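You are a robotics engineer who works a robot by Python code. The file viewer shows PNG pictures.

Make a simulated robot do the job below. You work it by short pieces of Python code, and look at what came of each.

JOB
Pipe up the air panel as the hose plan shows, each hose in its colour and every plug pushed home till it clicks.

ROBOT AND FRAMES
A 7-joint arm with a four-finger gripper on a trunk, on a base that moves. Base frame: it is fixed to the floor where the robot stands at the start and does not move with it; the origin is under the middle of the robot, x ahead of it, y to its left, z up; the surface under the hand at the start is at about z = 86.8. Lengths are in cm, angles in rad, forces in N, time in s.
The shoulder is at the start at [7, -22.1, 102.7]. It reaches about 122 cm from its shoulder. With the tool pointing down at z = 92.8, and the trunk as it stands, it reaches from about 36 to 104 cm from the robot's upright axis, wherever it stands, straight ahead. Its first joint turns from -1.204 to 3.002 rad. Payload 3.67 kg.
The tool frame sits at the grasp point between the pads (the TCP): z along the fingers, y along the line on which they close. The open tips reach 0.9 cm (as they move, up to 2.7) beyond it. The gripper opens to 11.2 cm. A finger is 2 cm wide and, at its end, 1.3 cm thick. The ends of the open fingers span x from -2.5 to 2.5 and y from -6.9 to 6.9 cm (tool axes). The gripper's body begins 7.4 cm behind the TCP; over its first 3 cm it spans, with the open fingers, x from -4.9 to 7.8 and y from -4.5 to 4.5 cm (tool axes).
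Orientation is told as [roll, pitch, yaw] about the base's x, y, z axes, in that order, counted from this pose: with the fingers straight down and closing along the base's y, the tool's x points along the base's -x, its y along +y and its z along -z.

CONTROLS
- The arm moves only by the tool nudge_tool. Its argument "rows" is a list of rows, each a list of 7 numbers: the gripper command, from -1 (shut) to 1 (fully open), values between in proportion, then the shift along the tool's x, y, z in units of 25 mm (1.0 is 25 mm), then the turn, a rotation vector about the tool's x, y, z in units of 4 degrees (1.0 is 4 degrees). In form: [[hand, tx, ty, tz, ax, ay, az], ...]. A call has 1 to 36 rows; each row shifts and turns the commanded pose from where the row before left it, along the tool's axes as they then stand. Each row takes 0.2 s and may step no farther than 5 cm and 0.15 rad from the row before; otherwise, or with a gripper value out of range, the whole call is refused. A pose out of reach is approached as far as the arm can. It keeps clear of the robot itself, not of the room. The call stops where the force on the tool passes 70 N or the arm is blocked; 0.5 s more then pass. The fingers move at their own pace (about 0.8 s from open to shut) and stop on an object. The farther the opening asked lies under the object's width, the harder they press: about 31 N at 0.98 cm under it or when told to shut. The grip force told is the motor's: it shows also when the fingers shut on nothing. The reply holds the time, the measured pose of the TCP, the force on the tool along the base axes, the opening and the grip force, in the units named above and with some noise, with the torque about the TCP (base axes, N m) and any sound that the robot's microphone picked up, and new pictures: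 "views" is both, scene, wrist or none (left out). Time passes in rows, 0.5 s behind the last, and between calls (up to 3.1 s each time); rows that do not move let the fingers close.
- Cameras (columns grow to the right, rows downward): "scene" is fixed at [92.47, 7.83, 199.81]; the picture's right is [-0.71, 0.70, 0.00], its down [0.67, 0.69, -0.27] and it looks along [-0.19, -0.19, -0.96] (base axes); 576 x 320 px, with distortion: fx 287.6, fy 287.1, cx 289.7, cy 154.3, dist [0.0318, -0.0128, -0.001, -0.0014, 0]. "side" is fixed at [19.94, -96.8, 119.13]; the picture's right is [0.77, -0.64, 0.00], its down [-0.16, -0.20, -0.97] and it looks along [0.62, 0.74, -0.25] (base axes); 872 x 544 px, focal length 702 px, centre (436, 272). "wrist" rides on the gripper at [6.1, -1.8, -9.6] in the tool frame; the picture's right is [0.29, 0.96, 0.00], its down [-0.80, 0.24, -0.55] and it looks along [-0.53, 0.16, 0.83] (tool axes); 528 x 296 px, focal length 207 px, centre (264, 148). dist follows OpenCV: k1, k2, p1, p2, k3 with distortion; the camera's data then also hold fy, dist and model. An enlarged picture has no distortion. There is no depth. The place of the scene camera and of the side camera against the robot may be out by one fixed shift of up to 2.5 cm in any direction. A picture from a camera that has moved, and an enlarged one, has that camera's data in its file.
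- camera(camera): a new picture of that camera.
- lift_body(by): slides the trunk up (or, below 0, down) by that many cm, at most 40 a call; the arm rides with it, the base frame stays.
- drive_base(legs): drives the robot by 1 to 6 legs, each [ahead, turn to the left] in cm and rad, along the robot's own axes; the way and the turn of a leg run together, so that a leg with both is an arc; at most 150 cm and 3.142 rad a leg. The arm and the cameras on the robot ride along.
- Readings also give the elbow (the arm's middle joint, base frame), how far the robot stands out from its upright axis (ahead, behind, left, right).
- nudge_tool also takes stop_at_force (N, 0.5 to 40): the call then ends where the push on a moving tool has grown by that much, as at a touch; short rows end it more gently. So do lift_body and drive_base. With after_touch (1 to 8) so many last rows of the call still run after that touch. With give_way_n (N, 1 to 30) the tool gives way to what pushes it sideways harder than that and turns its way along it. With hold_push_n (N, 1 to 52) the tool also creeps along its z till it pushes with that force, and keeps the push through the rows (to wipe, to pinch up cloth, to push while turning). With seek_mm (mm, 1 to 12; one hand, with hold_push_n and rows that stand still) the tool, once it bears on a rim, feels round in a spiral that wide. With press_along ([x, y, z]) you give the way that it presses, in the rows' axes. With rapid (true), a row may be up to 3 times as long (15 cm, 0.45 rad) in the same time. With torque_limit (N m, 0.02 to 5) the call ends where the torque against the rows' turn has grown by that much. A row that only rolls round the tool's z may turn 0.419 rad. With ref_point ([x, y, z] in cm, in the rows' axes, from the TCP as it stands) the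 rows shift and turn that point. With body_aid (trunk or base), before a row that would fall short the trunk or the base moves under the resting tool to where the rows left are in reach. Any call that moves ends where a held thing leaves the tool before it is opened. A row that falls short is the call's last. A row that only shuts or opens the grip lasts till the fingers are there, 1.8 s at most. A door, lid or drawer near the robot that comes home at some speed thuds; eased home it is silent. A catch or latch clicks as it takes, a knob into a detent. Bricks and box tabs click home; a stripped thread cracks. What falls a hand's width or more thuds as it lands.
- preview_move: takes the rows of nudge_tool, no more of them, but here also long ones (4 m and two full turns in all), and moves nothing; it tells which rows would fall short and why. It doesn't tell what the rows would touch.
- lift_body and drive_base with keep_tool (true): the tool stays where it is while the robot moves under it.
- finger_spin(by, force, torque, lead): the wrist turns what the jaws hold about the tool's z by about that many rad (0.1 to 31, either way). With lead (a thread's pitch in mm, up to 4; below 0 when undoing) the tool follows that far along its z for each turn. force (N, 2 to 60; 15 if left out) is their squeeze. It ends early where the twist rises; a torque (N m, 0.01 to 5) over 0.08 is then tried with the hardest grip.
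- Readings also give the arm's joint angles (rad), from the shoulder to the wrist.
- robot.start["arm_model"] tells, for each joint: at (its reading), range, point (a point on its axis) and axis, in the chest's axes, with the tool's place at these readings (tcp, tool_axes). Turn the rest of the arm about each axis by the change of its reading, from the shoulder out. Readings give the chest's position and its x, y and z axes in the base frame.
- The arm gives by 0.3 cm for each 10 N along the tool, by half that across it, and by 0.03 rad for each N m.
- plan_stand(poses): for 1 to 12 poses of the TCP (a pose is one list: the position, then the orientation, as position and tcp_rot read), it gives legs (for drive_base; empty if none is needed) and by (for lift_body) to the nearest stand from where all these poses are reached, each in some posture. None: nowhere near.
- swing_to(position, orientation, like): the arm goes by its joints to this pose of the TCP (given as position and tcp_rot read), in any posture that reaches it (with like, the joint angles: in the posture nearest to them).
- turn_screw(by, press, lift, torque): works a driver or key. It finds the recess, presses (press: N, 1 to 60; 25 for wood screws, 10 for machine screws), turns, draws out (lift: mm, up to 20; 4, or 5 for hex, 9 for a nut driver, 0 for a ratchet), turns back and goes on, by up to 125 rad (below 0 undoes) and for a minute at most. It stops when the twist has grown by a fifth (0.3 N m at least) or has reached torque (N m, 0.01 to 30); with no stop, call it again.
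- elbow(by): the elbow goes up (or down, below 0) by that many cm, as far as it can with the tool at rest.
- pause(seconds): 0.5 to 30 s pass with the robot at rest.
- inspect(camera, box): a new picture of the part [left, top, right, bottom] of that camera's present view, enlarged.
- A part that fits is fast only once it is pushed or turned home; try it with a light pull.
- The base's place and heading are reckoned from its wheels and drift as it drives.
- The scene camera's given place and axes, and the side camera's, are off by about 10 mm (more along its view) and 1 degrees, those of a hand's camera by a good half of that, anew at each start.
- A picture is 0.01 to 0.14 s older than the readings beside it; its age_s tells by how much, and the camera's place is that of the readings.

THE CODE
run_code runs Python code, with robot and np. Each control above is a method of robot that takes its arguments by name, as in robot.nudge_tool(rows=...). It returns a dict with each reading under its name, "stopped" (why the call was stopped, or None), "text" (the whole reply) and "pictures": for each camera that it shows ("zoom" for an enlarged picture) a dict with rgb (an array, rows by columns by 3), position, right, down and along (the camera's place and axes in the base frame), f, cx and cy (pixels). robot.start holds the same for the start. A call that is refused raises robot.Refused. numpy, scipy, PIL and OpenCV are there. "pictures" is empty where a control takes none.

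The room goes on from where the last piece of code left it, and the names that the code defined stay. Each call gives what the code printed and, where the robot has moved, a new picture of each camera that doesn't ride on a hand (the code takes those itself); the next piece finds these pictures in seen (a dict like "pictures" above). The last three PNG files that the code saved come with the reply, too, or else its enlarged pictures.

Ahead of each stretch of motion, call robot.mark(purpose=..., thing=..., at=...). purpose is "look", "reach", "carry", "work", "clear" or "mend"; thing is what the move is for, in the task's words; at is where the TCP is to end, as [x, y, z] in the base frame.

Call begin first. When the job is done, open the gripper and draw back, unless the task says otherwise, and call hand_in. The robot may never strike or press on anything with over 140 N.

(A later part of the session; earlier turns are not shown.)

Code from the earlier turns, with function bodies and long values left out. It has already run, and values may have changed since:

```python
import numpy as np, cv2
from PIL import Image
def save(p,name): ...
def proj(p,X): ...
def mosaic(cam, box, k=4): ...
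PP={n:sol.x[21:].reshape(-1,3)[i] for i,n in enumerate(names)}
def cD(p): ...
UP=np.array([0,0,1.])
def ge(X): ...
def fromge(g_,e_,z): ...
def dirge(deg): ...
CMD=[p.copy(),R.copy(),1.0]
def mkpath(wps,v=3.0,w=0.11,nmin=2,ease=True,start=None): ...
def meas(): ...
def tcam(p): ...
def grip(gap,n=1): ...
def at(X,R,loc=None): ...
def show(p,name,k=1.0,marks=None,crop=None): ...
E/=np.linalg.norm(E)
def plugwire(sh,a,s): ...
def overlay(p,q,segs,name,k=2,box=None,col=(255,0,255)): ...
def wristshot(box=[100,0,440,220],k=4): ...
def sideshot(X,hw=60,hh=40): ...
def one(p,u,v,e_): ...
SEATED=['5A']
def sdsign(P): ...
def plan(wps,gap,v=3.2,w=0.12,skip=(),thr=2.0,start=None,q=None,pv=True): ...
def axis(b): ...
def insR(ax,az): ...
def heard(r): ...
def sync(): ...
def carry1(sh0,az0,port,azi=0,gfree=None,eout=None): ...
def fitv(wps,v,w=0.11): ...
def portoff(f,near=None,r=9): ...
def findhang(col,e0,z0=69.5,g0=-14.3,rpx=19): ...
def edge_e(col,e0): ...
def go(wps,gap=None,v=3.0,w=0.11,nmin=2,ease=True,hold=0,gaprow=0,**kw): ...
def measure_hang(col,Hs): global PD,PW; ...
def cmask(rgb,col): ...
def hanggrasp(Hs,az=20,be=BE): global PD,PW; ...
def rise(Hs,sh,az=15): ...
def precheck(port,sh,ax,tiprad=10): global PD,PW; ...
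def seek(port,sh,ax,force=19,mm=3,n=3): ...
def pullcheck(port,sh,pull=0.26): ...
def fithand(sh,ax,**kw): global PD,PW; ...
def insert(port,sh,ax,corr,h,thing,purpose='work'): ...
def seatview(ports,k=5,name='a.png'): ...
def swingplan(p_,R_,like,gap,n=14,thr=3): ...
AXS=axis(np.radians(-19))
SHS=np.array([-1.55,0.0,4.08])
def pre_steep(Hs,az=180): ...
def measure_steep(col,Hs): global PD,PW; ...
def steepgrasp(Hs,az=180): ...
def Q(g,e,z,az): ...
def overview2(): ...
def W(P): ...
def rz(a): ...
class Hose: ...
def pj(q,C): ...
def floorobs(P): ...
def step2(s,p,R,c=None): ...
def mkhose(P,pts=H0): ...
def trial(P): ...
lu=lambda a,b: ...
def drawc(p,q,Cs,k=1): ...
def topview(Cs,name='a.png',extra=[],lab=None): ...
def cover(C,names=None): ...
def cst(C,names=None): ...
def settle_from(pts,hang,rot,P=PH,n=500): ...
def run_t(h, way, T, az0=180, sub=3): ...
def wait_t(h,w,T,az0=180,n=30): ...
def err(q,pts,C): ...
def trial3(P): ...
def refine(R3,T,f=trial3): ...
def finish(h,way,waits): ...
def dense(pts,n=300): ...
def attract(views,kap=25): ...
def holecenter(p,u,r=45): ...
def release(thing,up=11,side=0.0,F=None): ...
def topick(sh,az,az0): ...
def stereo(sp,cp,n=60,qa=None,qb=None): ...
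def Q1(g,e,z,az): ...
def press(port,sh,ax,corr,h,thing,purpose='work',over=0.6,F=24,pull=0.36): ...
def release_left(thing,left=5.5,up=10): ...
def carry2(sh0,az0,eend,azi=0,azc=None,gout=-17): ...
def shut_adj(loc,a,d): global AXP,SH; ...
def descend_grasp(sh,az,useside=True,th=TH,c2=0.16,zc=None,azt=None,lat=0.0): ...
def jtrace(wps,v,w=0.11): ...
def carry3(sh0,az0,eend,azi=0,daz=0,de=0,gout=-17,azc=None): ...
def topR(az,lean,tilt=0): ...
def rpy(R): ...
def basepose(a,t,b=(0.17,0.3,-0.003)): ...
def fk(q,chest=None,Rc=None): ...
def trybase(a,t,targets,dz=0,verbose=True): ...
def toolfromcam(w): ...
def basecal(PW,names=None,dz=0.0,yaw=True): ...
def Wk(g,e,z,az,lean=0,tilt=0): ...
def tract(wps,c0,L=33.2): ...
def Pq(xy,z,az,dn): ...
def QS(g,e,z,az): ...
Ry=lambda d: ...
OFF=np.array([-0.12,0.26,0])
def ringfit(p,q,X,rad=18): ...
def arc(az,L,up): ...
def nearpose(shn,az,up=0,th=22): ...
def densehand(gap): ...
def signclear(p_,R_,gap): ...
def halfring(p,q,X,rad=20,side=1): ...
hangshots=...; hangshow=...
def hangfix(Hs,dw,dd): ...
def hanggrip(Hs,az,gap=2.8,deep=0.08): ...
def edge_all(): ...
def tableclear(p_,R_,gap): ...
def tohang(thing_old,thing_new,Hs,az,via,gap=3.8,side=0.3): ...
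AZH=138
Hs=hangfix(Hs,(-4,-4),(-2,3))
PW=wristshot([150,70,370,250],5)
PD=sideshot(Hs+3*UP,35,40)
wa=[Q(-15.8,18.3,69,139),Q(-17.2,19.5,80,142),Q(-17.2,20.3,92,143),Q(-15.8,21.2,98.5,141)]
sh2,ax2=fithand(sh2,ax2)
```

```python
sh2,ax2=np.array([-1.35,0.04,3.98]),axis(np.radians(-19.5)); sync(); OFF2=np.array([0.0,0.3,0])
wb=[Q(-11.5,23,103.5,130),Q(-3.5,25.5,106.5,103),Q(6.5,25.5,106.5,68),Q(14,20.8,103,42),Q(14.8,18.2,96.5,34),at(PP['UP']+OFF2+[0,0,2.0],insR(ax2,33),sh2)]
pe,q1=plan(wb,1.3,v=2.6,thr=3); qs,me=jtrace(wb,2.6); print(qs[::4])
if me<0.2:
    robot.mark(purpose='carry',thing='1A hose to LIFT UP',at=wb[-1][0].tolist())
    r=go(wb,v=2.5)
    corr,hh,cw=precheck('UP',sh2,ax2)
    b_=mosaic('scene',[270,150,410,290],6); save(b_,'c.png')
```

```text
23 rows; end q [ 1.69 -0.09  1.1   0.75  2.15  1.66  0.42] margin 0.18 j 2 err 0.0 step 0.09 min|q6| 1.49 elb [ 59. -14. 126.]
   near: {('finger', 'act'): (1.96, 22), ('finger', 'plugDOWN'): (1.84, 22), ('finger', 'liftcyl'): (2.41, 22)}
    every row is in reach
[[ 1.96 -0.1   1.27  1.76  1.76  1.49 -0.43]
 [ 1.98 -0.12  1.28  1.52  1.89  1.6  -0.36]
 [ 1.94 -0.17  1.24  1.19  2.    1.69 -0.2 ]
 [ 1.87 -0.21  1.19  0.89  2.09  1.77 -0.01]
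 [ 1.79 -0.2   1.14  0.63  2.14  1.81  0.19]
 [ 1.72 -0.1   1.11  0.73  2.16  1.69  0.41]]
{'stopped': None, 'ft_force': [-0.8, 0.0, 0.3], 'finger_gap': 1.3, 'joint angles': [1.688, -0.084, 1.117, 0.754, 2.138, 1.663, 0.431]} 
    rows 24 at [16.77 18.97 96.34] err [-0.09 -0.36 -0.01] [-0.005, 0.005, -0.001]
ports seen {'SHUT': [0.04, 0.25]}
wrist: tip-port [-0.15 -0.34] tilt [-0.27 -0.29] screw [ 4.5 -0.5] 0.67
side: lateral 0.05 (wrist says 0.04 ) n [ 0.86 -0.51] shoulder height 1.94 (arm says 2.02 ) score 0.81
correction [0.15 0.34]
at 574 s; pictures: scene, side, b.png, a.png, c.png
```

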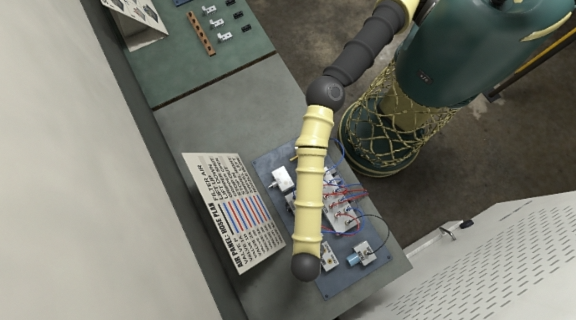

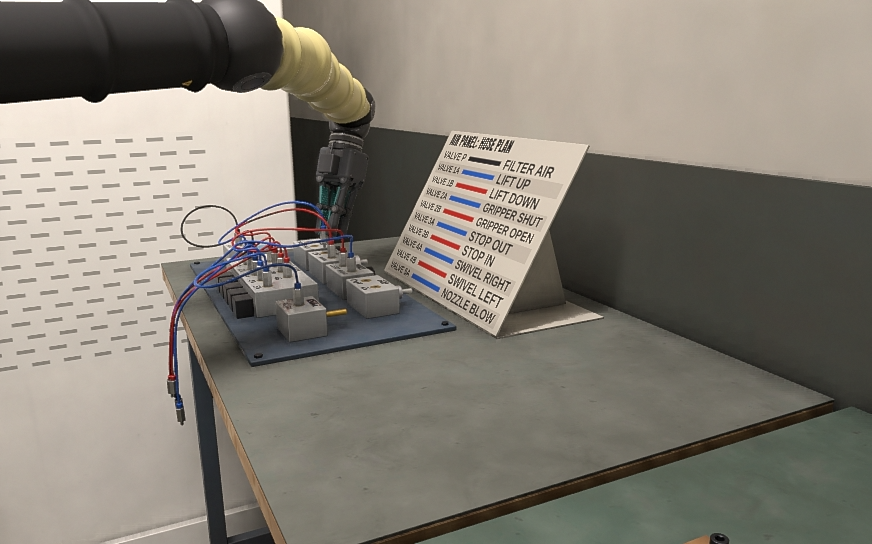

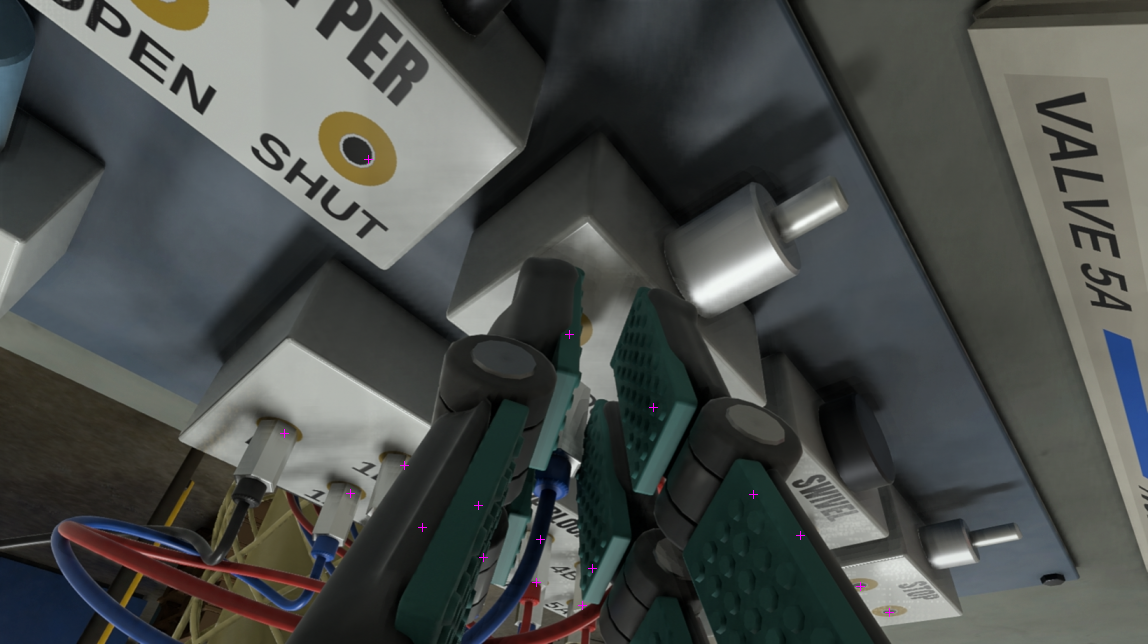

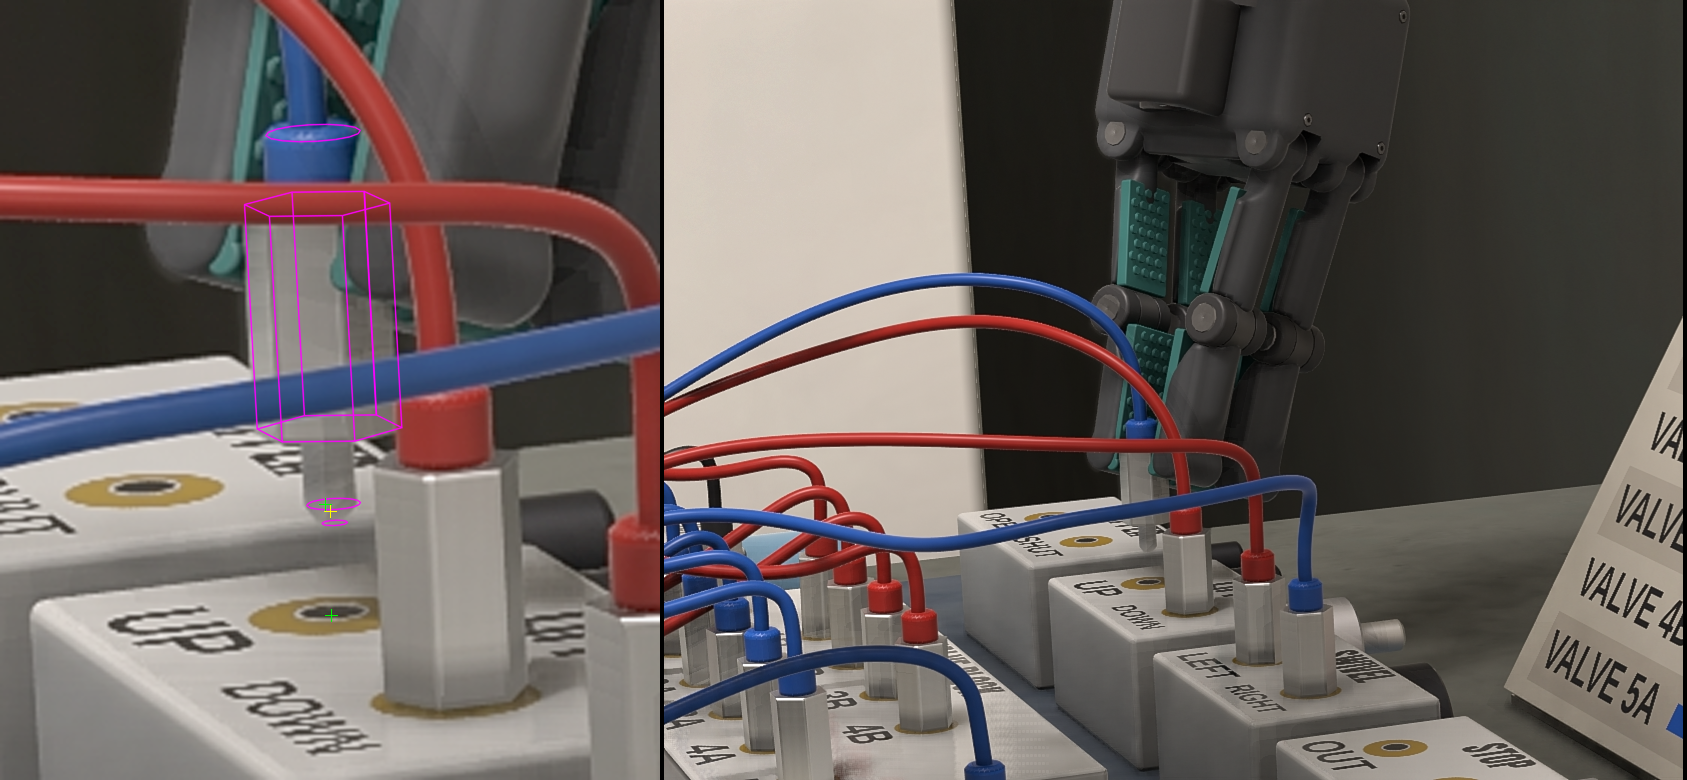

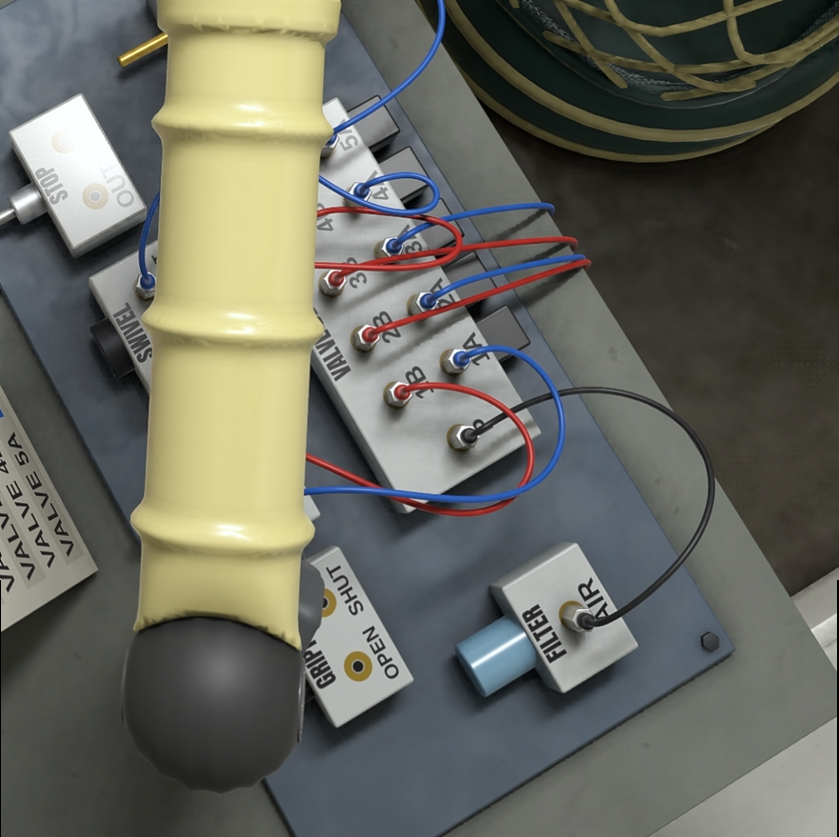

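```python
ok=press('UP',sh2,ax2,corr*0.9,hh,'1A hose plug into LIFT UP'); print(ok)
PD=sideshot(PP['UP']+[0,0,5],60,45); save(PD,'b.png')
ea=edge_all(); print(ea); e_=ea['r'][-1]
pd=sideshot(fromge(-14.3,e_,70),35,45); q=cD(pd); show(pd,'a.png',1.5,[(proj(q,fromge(-14.3,e_,z_)),) for z_ in(66,68,70,72,74)])
```

```text
{'stopped': None, 'ft_force': [1.5, 1.3, 10.9], 'finger_gap': 1.3} heard: snap shoulder [-0.01  0.2   0.08] tilt [-0.5 -0.4]
{'stopped': None, 'ft_force': [-1.7, 0.1, -6.8], 'finger_gap': 1.3, 'joint angles': [1.662, -0.096, 1.112, 0.73, 2.128, 1.649, 0.422]} 
    rows 4 at [16.73 19.4  94.37] err [-0.15 -0.24 -0.12] [-0.003, 0.002, -0.004]
pull [-1.3, 0.25, -5.29] rose by -0.02 
True
{'b': [10.1, 14.1], 'r': [12.75, 14.6]}
at 577 s; pictures: scene, side, b.png, a.png
```

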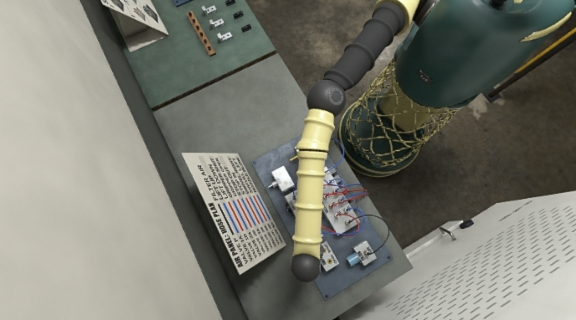

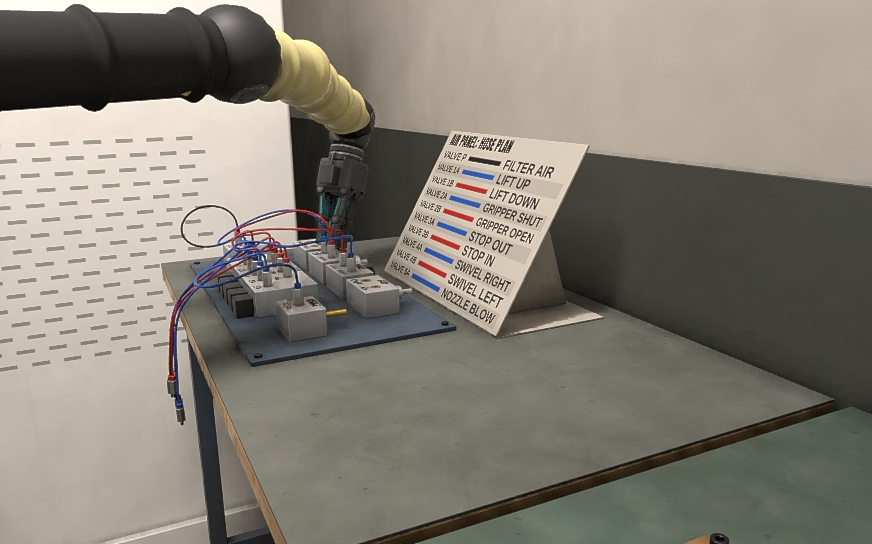

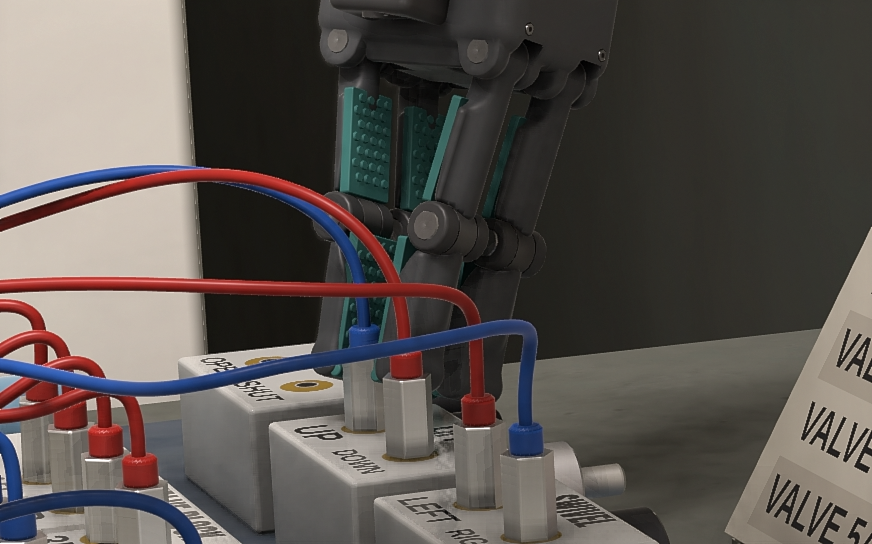

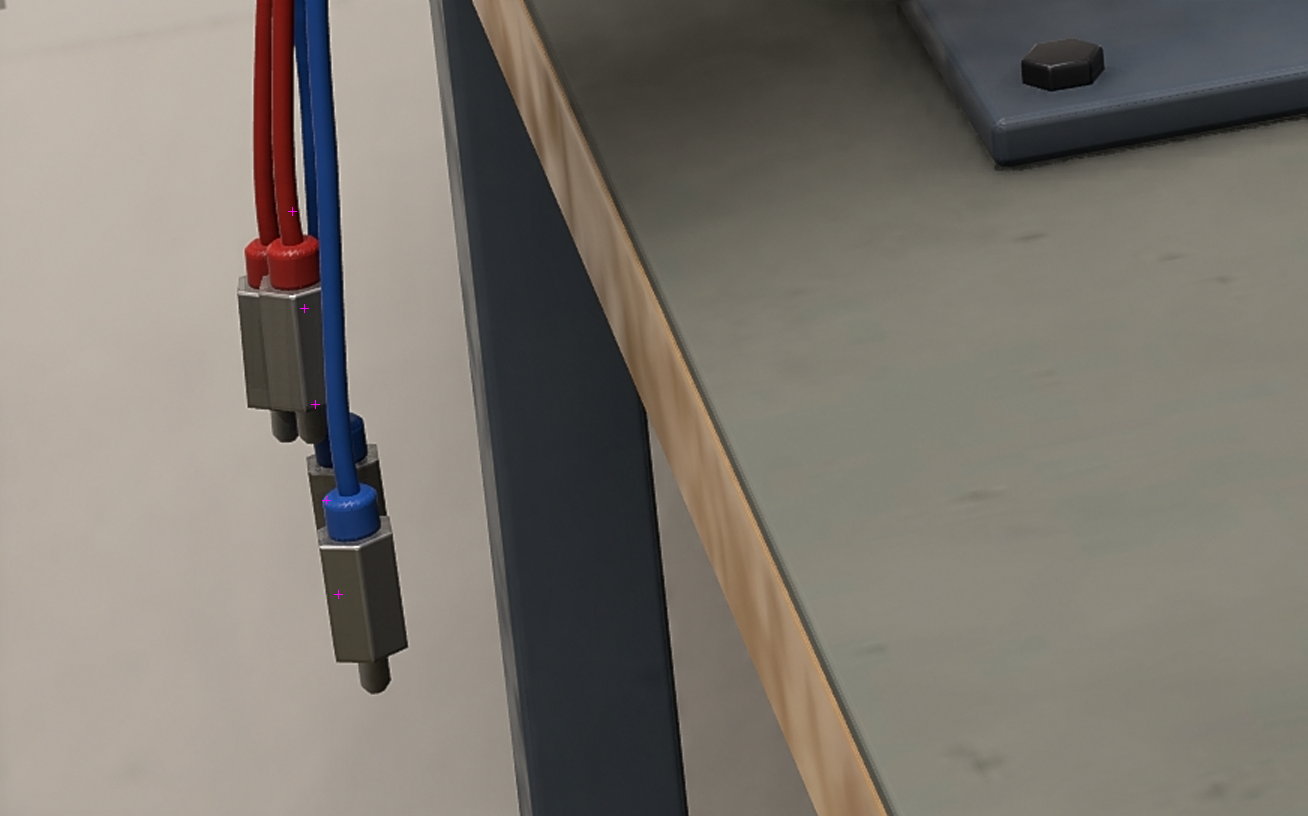

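```python
Hs=one(q,269/1.5,262/1.5,e_+0.1)-2.75*UP+OFF; print(ge(Hs)); AZH=136
def tohang(thing_old,thing_new,Hs,az,via,gap=3.8,pitch=(3,7,10),out=(1.5,3.0,2.5),de=0):
    t,Rm=meas(); h=Rm[:,0].copy(); h[2]=0; h/=np.linalg.norm(h); Rc=CMD[1].copy(); e0=ge(Hs)[1]
    w0=[(t+z_*UP+o_*h+de*E*k_,Rc@Ry(p_)) for z_,o_,p_,k_ in zip((2.2,7,12.5),out,pitch,(0.3,1,1))]
    w1=via+[QS(-19.8,e0+5,97,az-10),QS(-20,e0+4.2,ge(Hs)[2]+11,az-1),pre_steep(Hs,az)]
    pe,q1=plan(w0+w1,gap,v=3.2,thr=2.5,skip=SEATED[-1:]); qs,me=jtrace(w0+w1,3.2,0.12); print(qs[::5])
    if me>0.2 or np.abs(np.diff(qs,axis=0)).max()>0.3: print('NOT MOVED'); return
    robot.mark(purpose='clear',thing=thing_old,at=w0[-1][0].tolist())
    grip(2.2); sync()
    r=go(w0,v=2.1,ease=False)
    if r['stopped'] or 'pop' in heard(r) or np.linalg.norm(r['ft_force'])>2.5: print('SOMETHING AMISS'); return
    robot.mark(purpose='reach',thing=thing_new,at=at(Hs,insR(AXS,az),SHS)[0].tolist())
    r=go(w1,gap=gap,v=3.1,w=0.12)
    hangshots(Hs); hangshow(Hs); save(PW,'b.png')
tohang('1A hose plug in LIFT UP','other plug of the 2B hose',Hs,AZH,[QS(6,20,107,60),QS(-9,20,106,100)])
```

```text
[-15.    14.92  70.28]
30 rows; end q [ 1.65 -0.19  0.95  1.72  1.48  1.26 -0.2 ] margin 0.21 j 2 err 0.0 step 0.09 min|q6| 1.26 elb [ 58.  -9. 124.]
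   near: {('finger', 'act'): (1.03, 0), ('finger', 'rods'): (2.08, 0), ('finger', 'liftcyl'): (1.39, 0), ('finger', 'plugDOWN'): (1.98, 0)}
    every row is in reach
[[ 1.67 -0.1   1.12  0.72  2.12  1.64  0.42]
 [ 1.83 -0.06  1.16  0.82  2.12  1.64  0.38]
 [ 1.92 -0.06  1.22  1.17  2.09  1.72  0.15]
 [ 1.98 -0.06  1.29  1.54  1.98  1.63 -0.05]
 [ 1.91 -0.13  1.26  1.79  1.8   1.49 -0.15]
 [ 1.75 -0.19  1.07  1.78  1.58  1.34 -0.18]]
{'stopped': None, 'time_s': 578.4, 'ft_force': [-0.2, 0.6, 0.2], 'wrist_torque': [0.02, 0.0, 0.04], 'finger_gap': 2.21, 'gripper_force': 0.2, 'joint angles': [1.66, -0.099, 1.112, 0.723, 2.128, 1.653, 0.419], 'elbow': [58.53, -13.19, 124.82]}
    mean force: [-0.46, -0.1, -1.09] | joints allow a turn about the tool's z of: [2.618, -3.491]
{'stopped': None, 'ft_force': [0.2, 0.4, 0.0], 'finger_gap': 2.21, 'joint angles': [1.817, -0.051, 1.168, 0.819, 2.108, 1.595, 0.464]} 
    rows 7 at [ 18.71  20.88 107.08] err [-0.09  0.15  0.21] [0.001, -0.002, -0.002]
{'stopped': None, 'ft_force': [0.3, -0.4, -0.5], 'finger_gap': 3.8, 'joint angles': [1.651, -0.201, 0.951, 1.707, 1.487, 1.257, -0.197]} 
    rows 26 at [-19.59  19.45  74.09] err [0.03 0.08 0.05] [-0.001, -0.0, -0.003]
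screw [ 9. -6.] 0.66
at 586 s; pictures: scene, side, a.png, b.png
```

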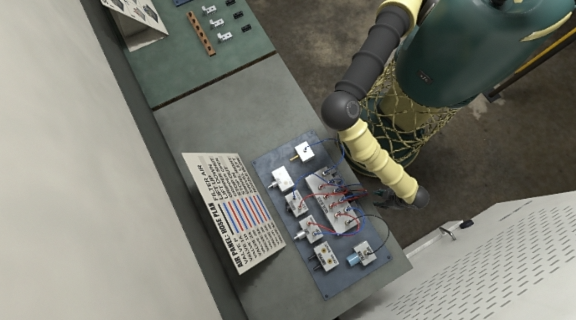

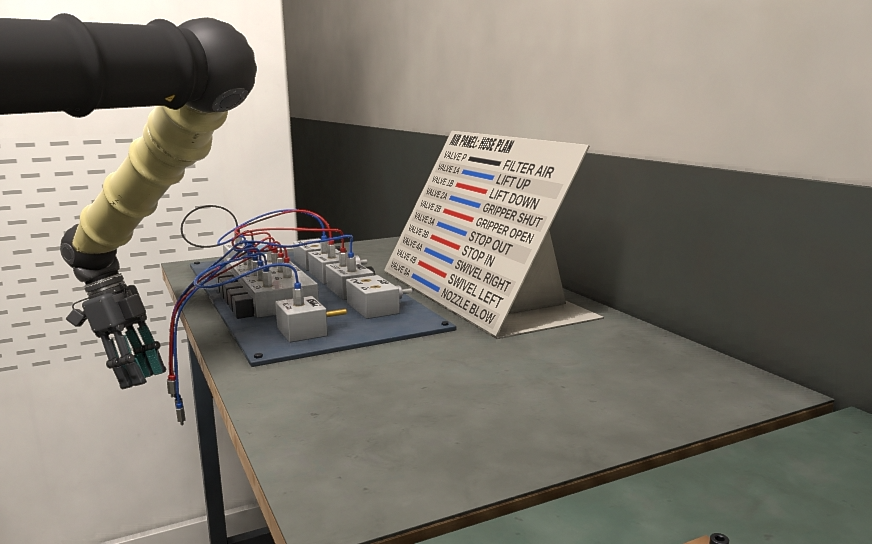

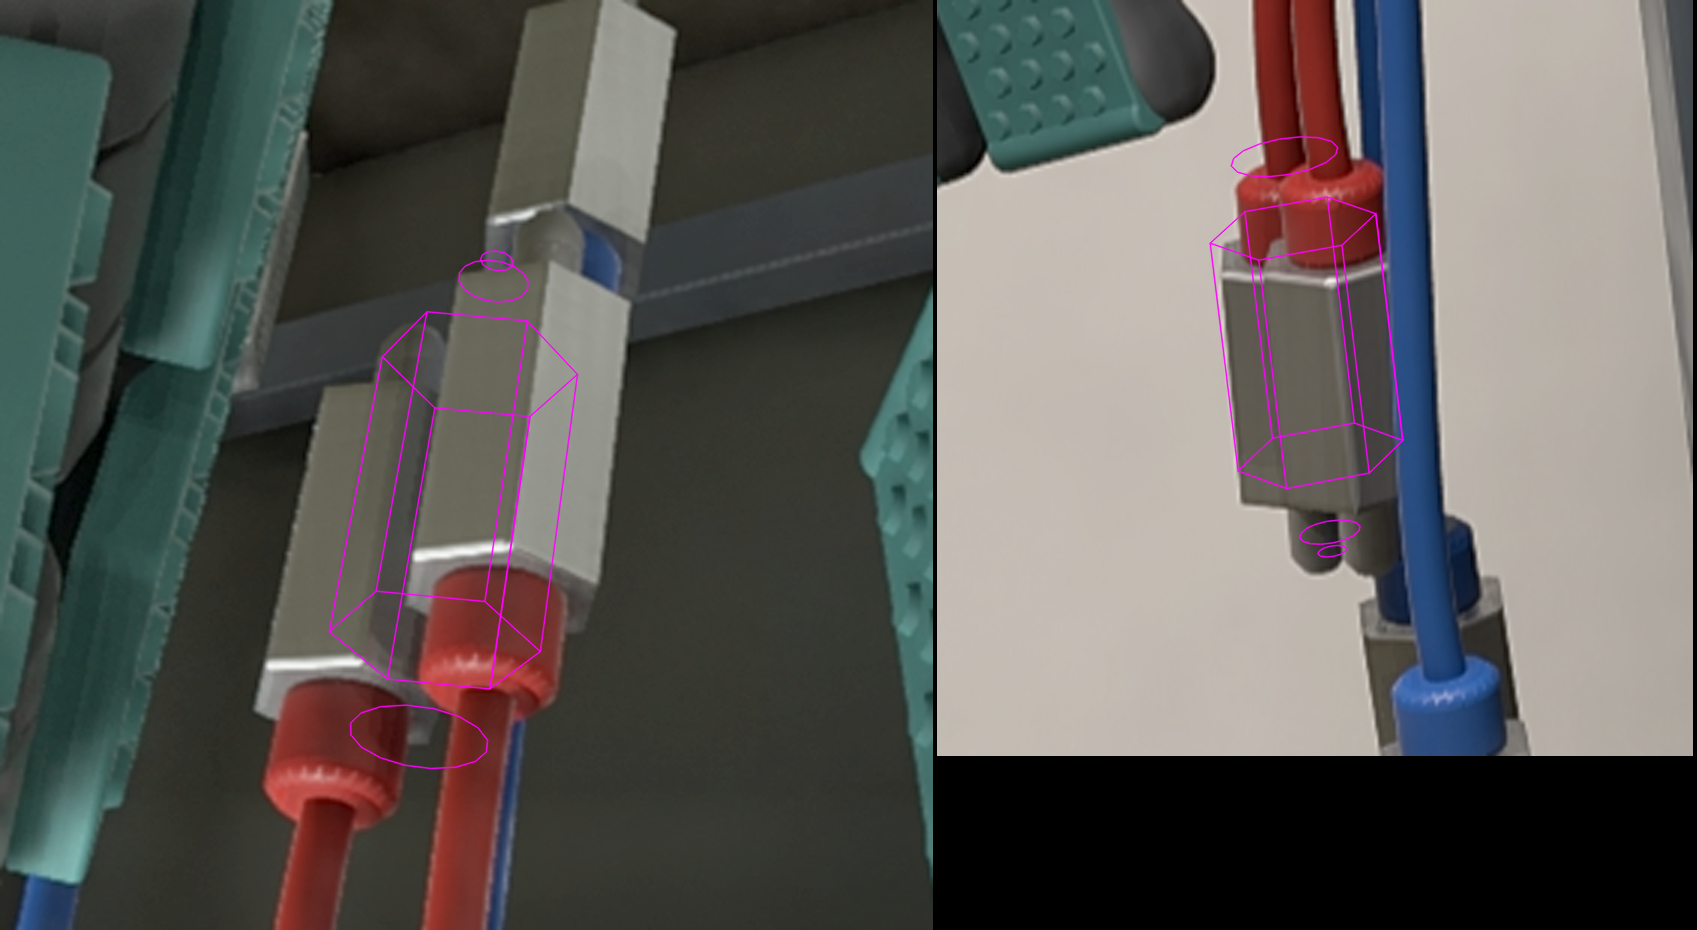

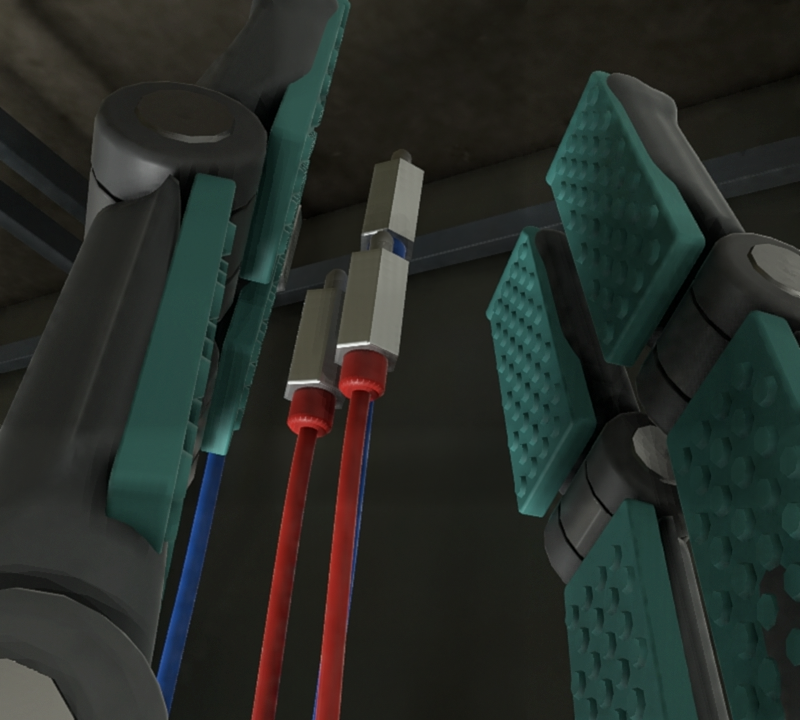

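```python
H3=hangfix(Hs,(-91,60),(48,21)); Hs=hangfix(Hs,(68,-49),(0,24))
d=H3-Hs; print('3B rel: x',round(d@dirge(AZH),2),'y',round(d@dirge(AZH+90),2)); hangshow(Hs)
```

```text
shoulder [-14.64  13.92  70.4 ] [0.03 0.03]
shoulder [-14.97  15.37  69.91] [0.06 0.06]
3B rel: x -1.24 y 0.81
at 586 s; pictures: a.png
```

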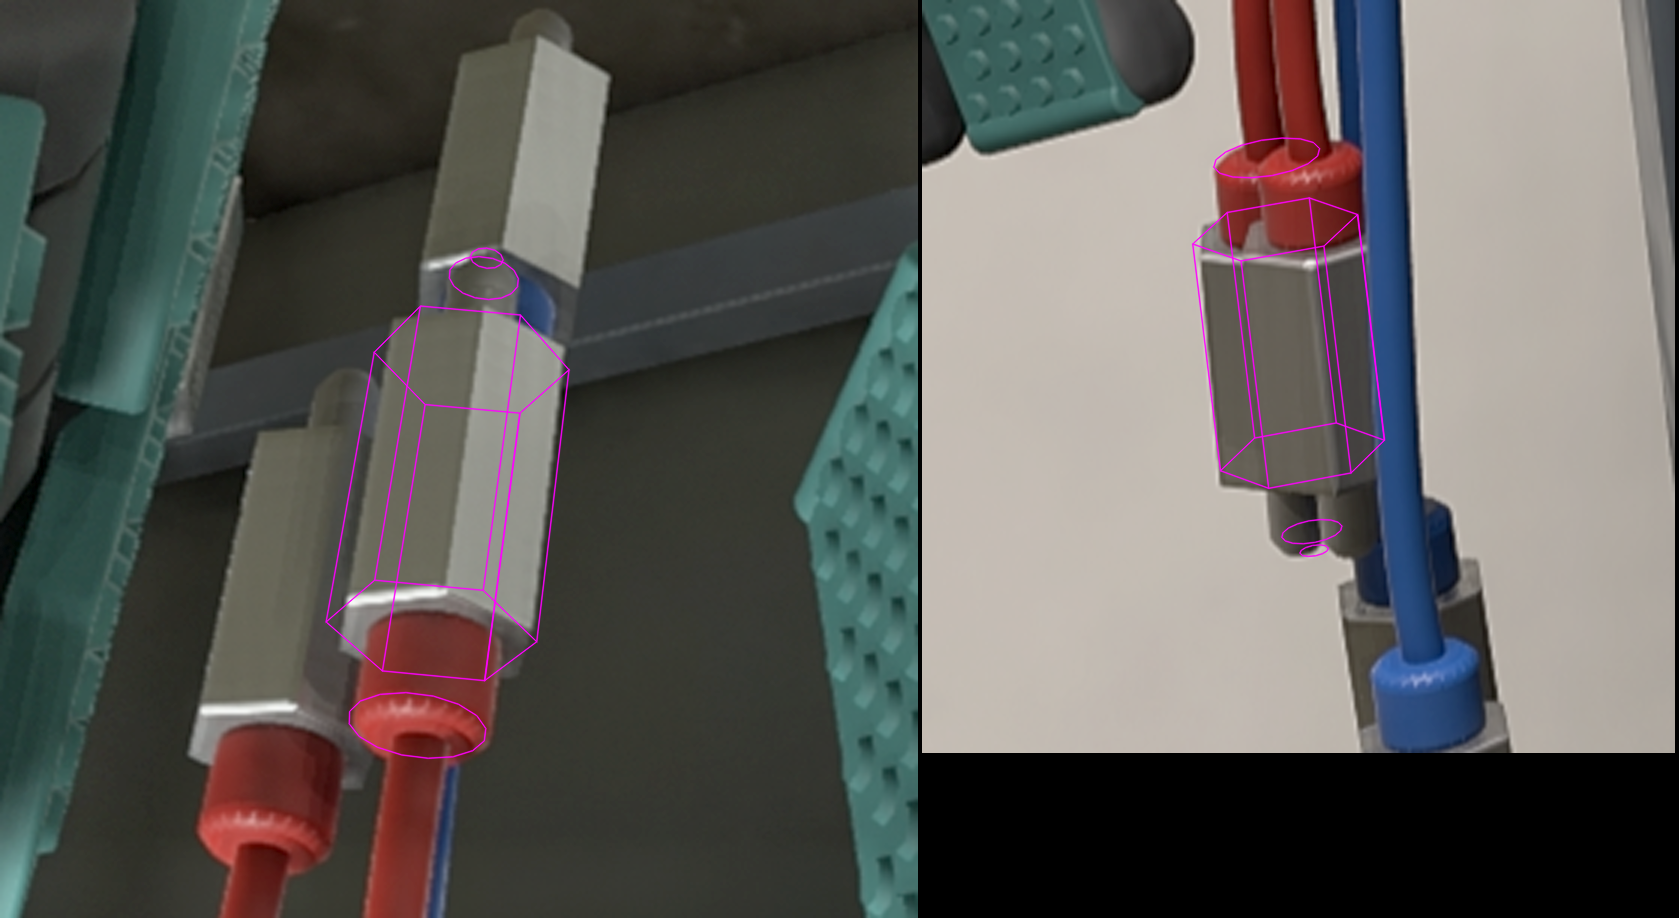

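```python
r=hanggrip(Hs,AZH,gap=2.6,deep=-0.04)
PW=wristshot([150,70,370,250],5); sh2,ax2=np.array([-1.55,0.02,4.08]),axis(np.radians(-19))
overlay(PW,tcam(PW),plugwire(sh2,ax2,np.array([1.,0,0])),'a.png',1,box=[0,0,PW['rgb'].shape[1],PW['rgb'].shape[0]])
PD=sideshot(Hs+2*UP,30,30); Image.fromarray(cv2.resize(PD['rgb'][80:470,230:640],None,fx=2.5,fy=2.5)).save('b.png')
```

```text
{'stopped': None, 'ft_force': [0.9, -0.3, -0.3], 'finger_gap': 2.62, 'joint angles': [1.653, -0.155, 0.927, 1.717, 1.468, 1.232, -0.223]} 
    rows 5 at [-16.95  17.34  73.52] err [ 0.06 -0.01  0.26] [-0.002, -0.003, -0.004]
{'stopped': None, 'time_s': 587.8, 'ft_force': [-0.4, 0.1, 0.1], 'wrist_torque': [0.0, 0.0, 0.01], 'finger_gap': 1.34, 'gripper_force': 31.0, 'joint angles': [1.653, -0.155, 0.927, 1.717, 1.468, 1.232, -0.225], 'elbow': [58.22, -10.95, 124.01]}
    mean force: [0.14, -0.09, -0.18] | joints allow a turn about the tool's z of: [3.491, -2.793]
at 588 s; pictures: scene, side, a.png, b.png
```

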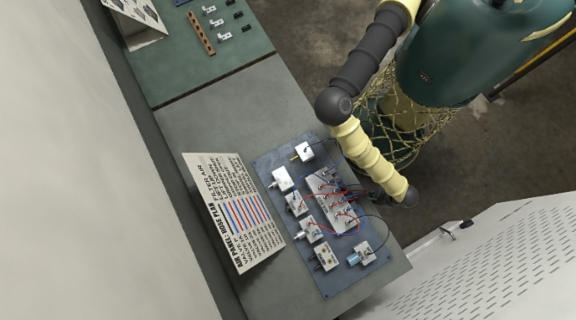

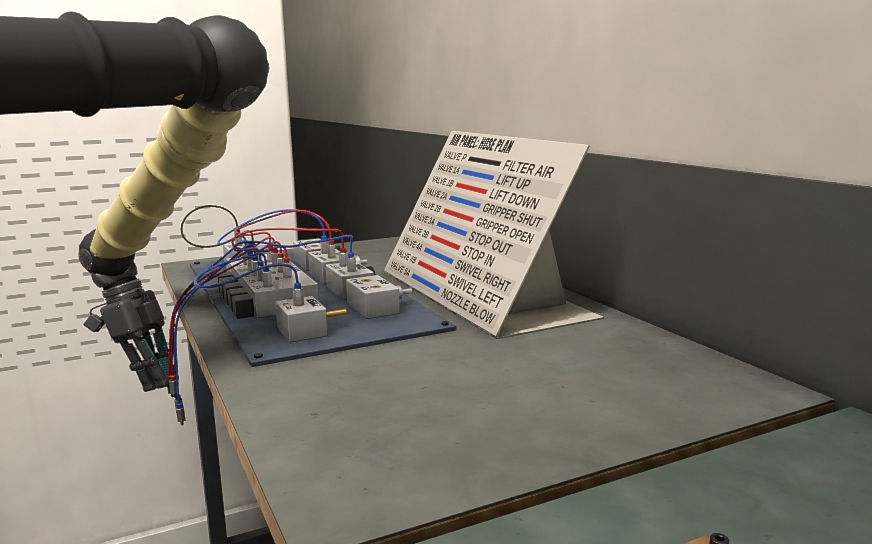

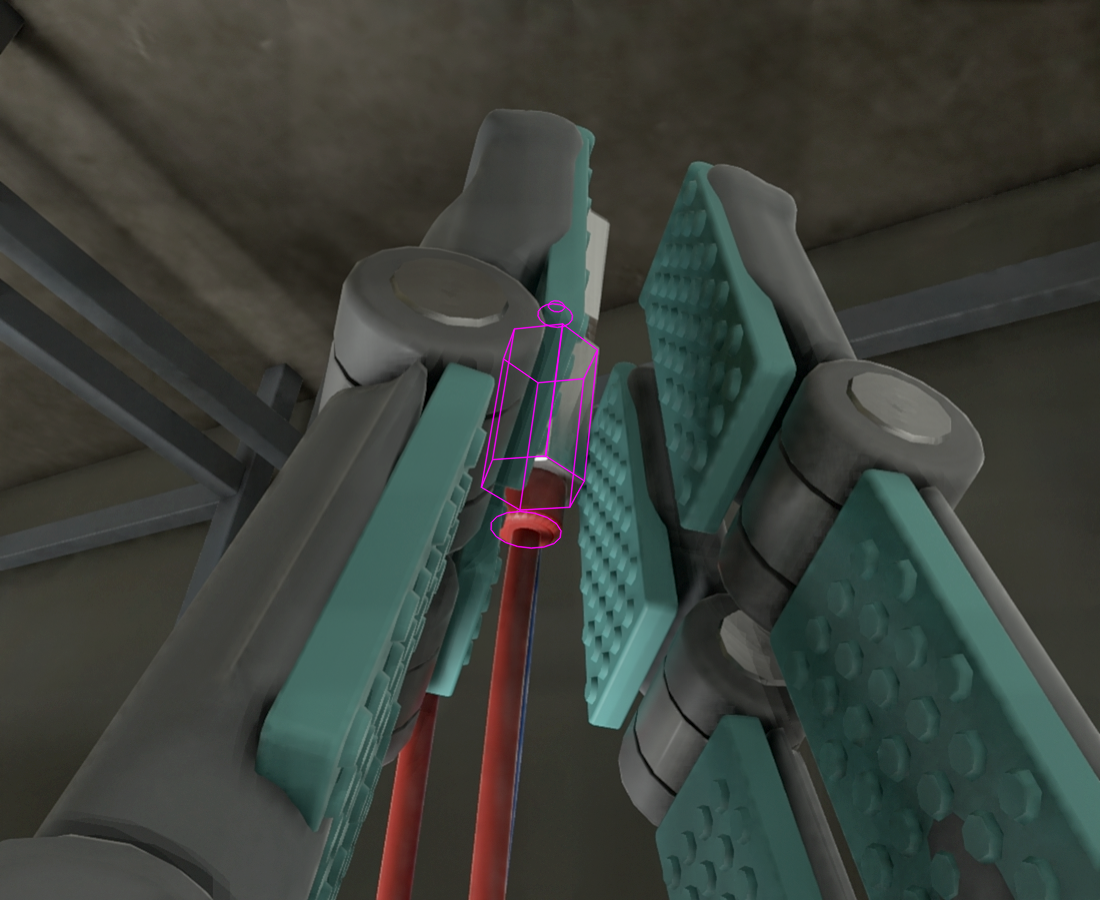

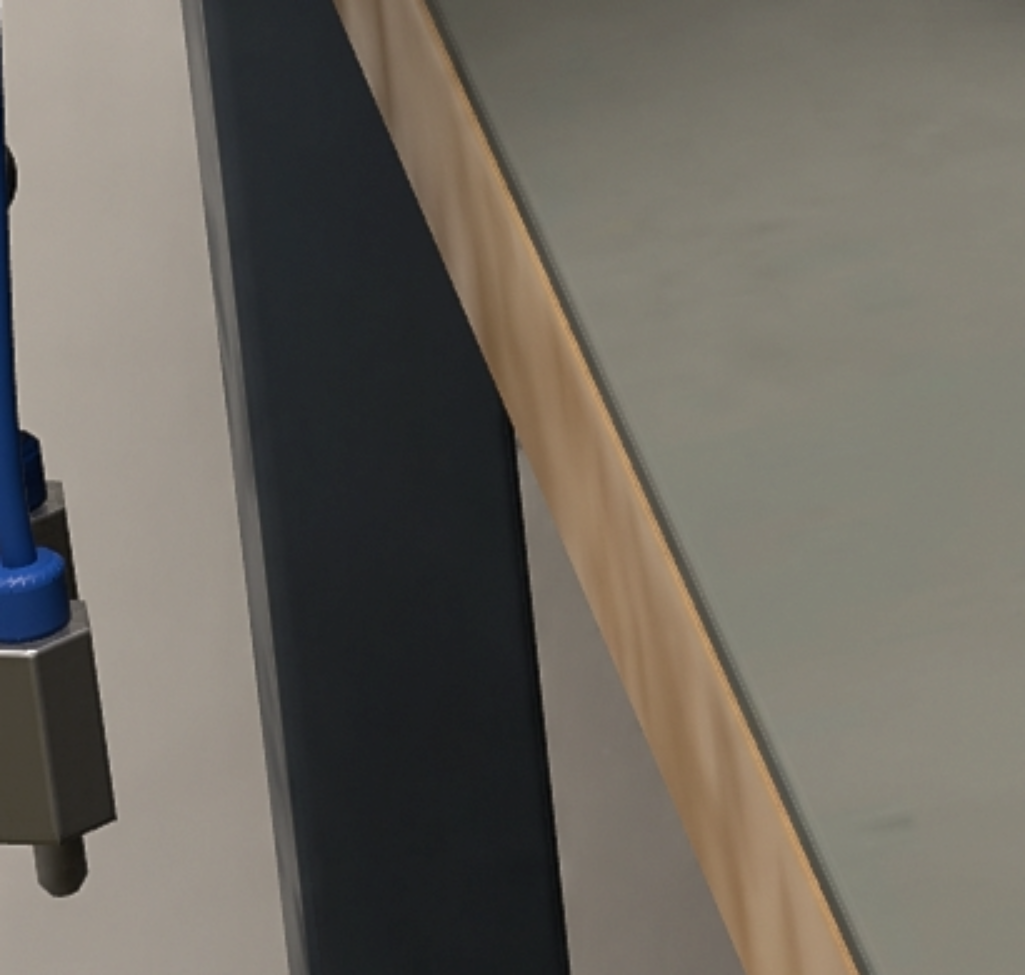

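```python
wa=[Q(-16.4,16.8,72.5,138),Q(-17.4,17.8,82,141),Q(-17.4,18.5,92,142),Q(-16,19.2,98.5,141)]
print([min(tableclear(p_,R_,1.3).values()) for p_,R_ in mkpath(wa,2.6,0.11)])
robot.mark(purpose='carry',thing='2B hose to GRIPPER OPEN',at=at(PP['OPEN']+[0,0,2],insR(ax2,25),sh2)[0].tolist())
r=go(wa,v=2.5)
sh2,ax2=fithand(sh2,ax2)
a_=mosaic('side',[100,130,400,440],4); save(a_,'a.png'); b_=mosaic('scene',[270,150,420,290],6); save(b_,'b.png')
```

```text
[2.17, 2.98, 3.55, 3.97, 3.99, 3.81, 3.85, 4.37, 5.91, 7.89, 9.98, 11.93, 13.23, 13.87]
{'stopped': None, 'ft_force': [0.0, 0.1, -1.0], 'finger_gap': 1.34, 'joint angles': [1.967, -0.072, 1.251, 1.82, 1.756, 1.452, -0.422]} 
    rows 14 at [-18.1   20.95 101.94] err [ 0.08 -0.02  0.09] [0.004, 0.001, 0.01]
in hand [-1.47  0.03  4.11] angle -22.9 screw [7.5 3.5] [0.63 1.   0.65] cost 1.99
at 591 s; pictures: scene, side, c.png, a.png, b.png
```

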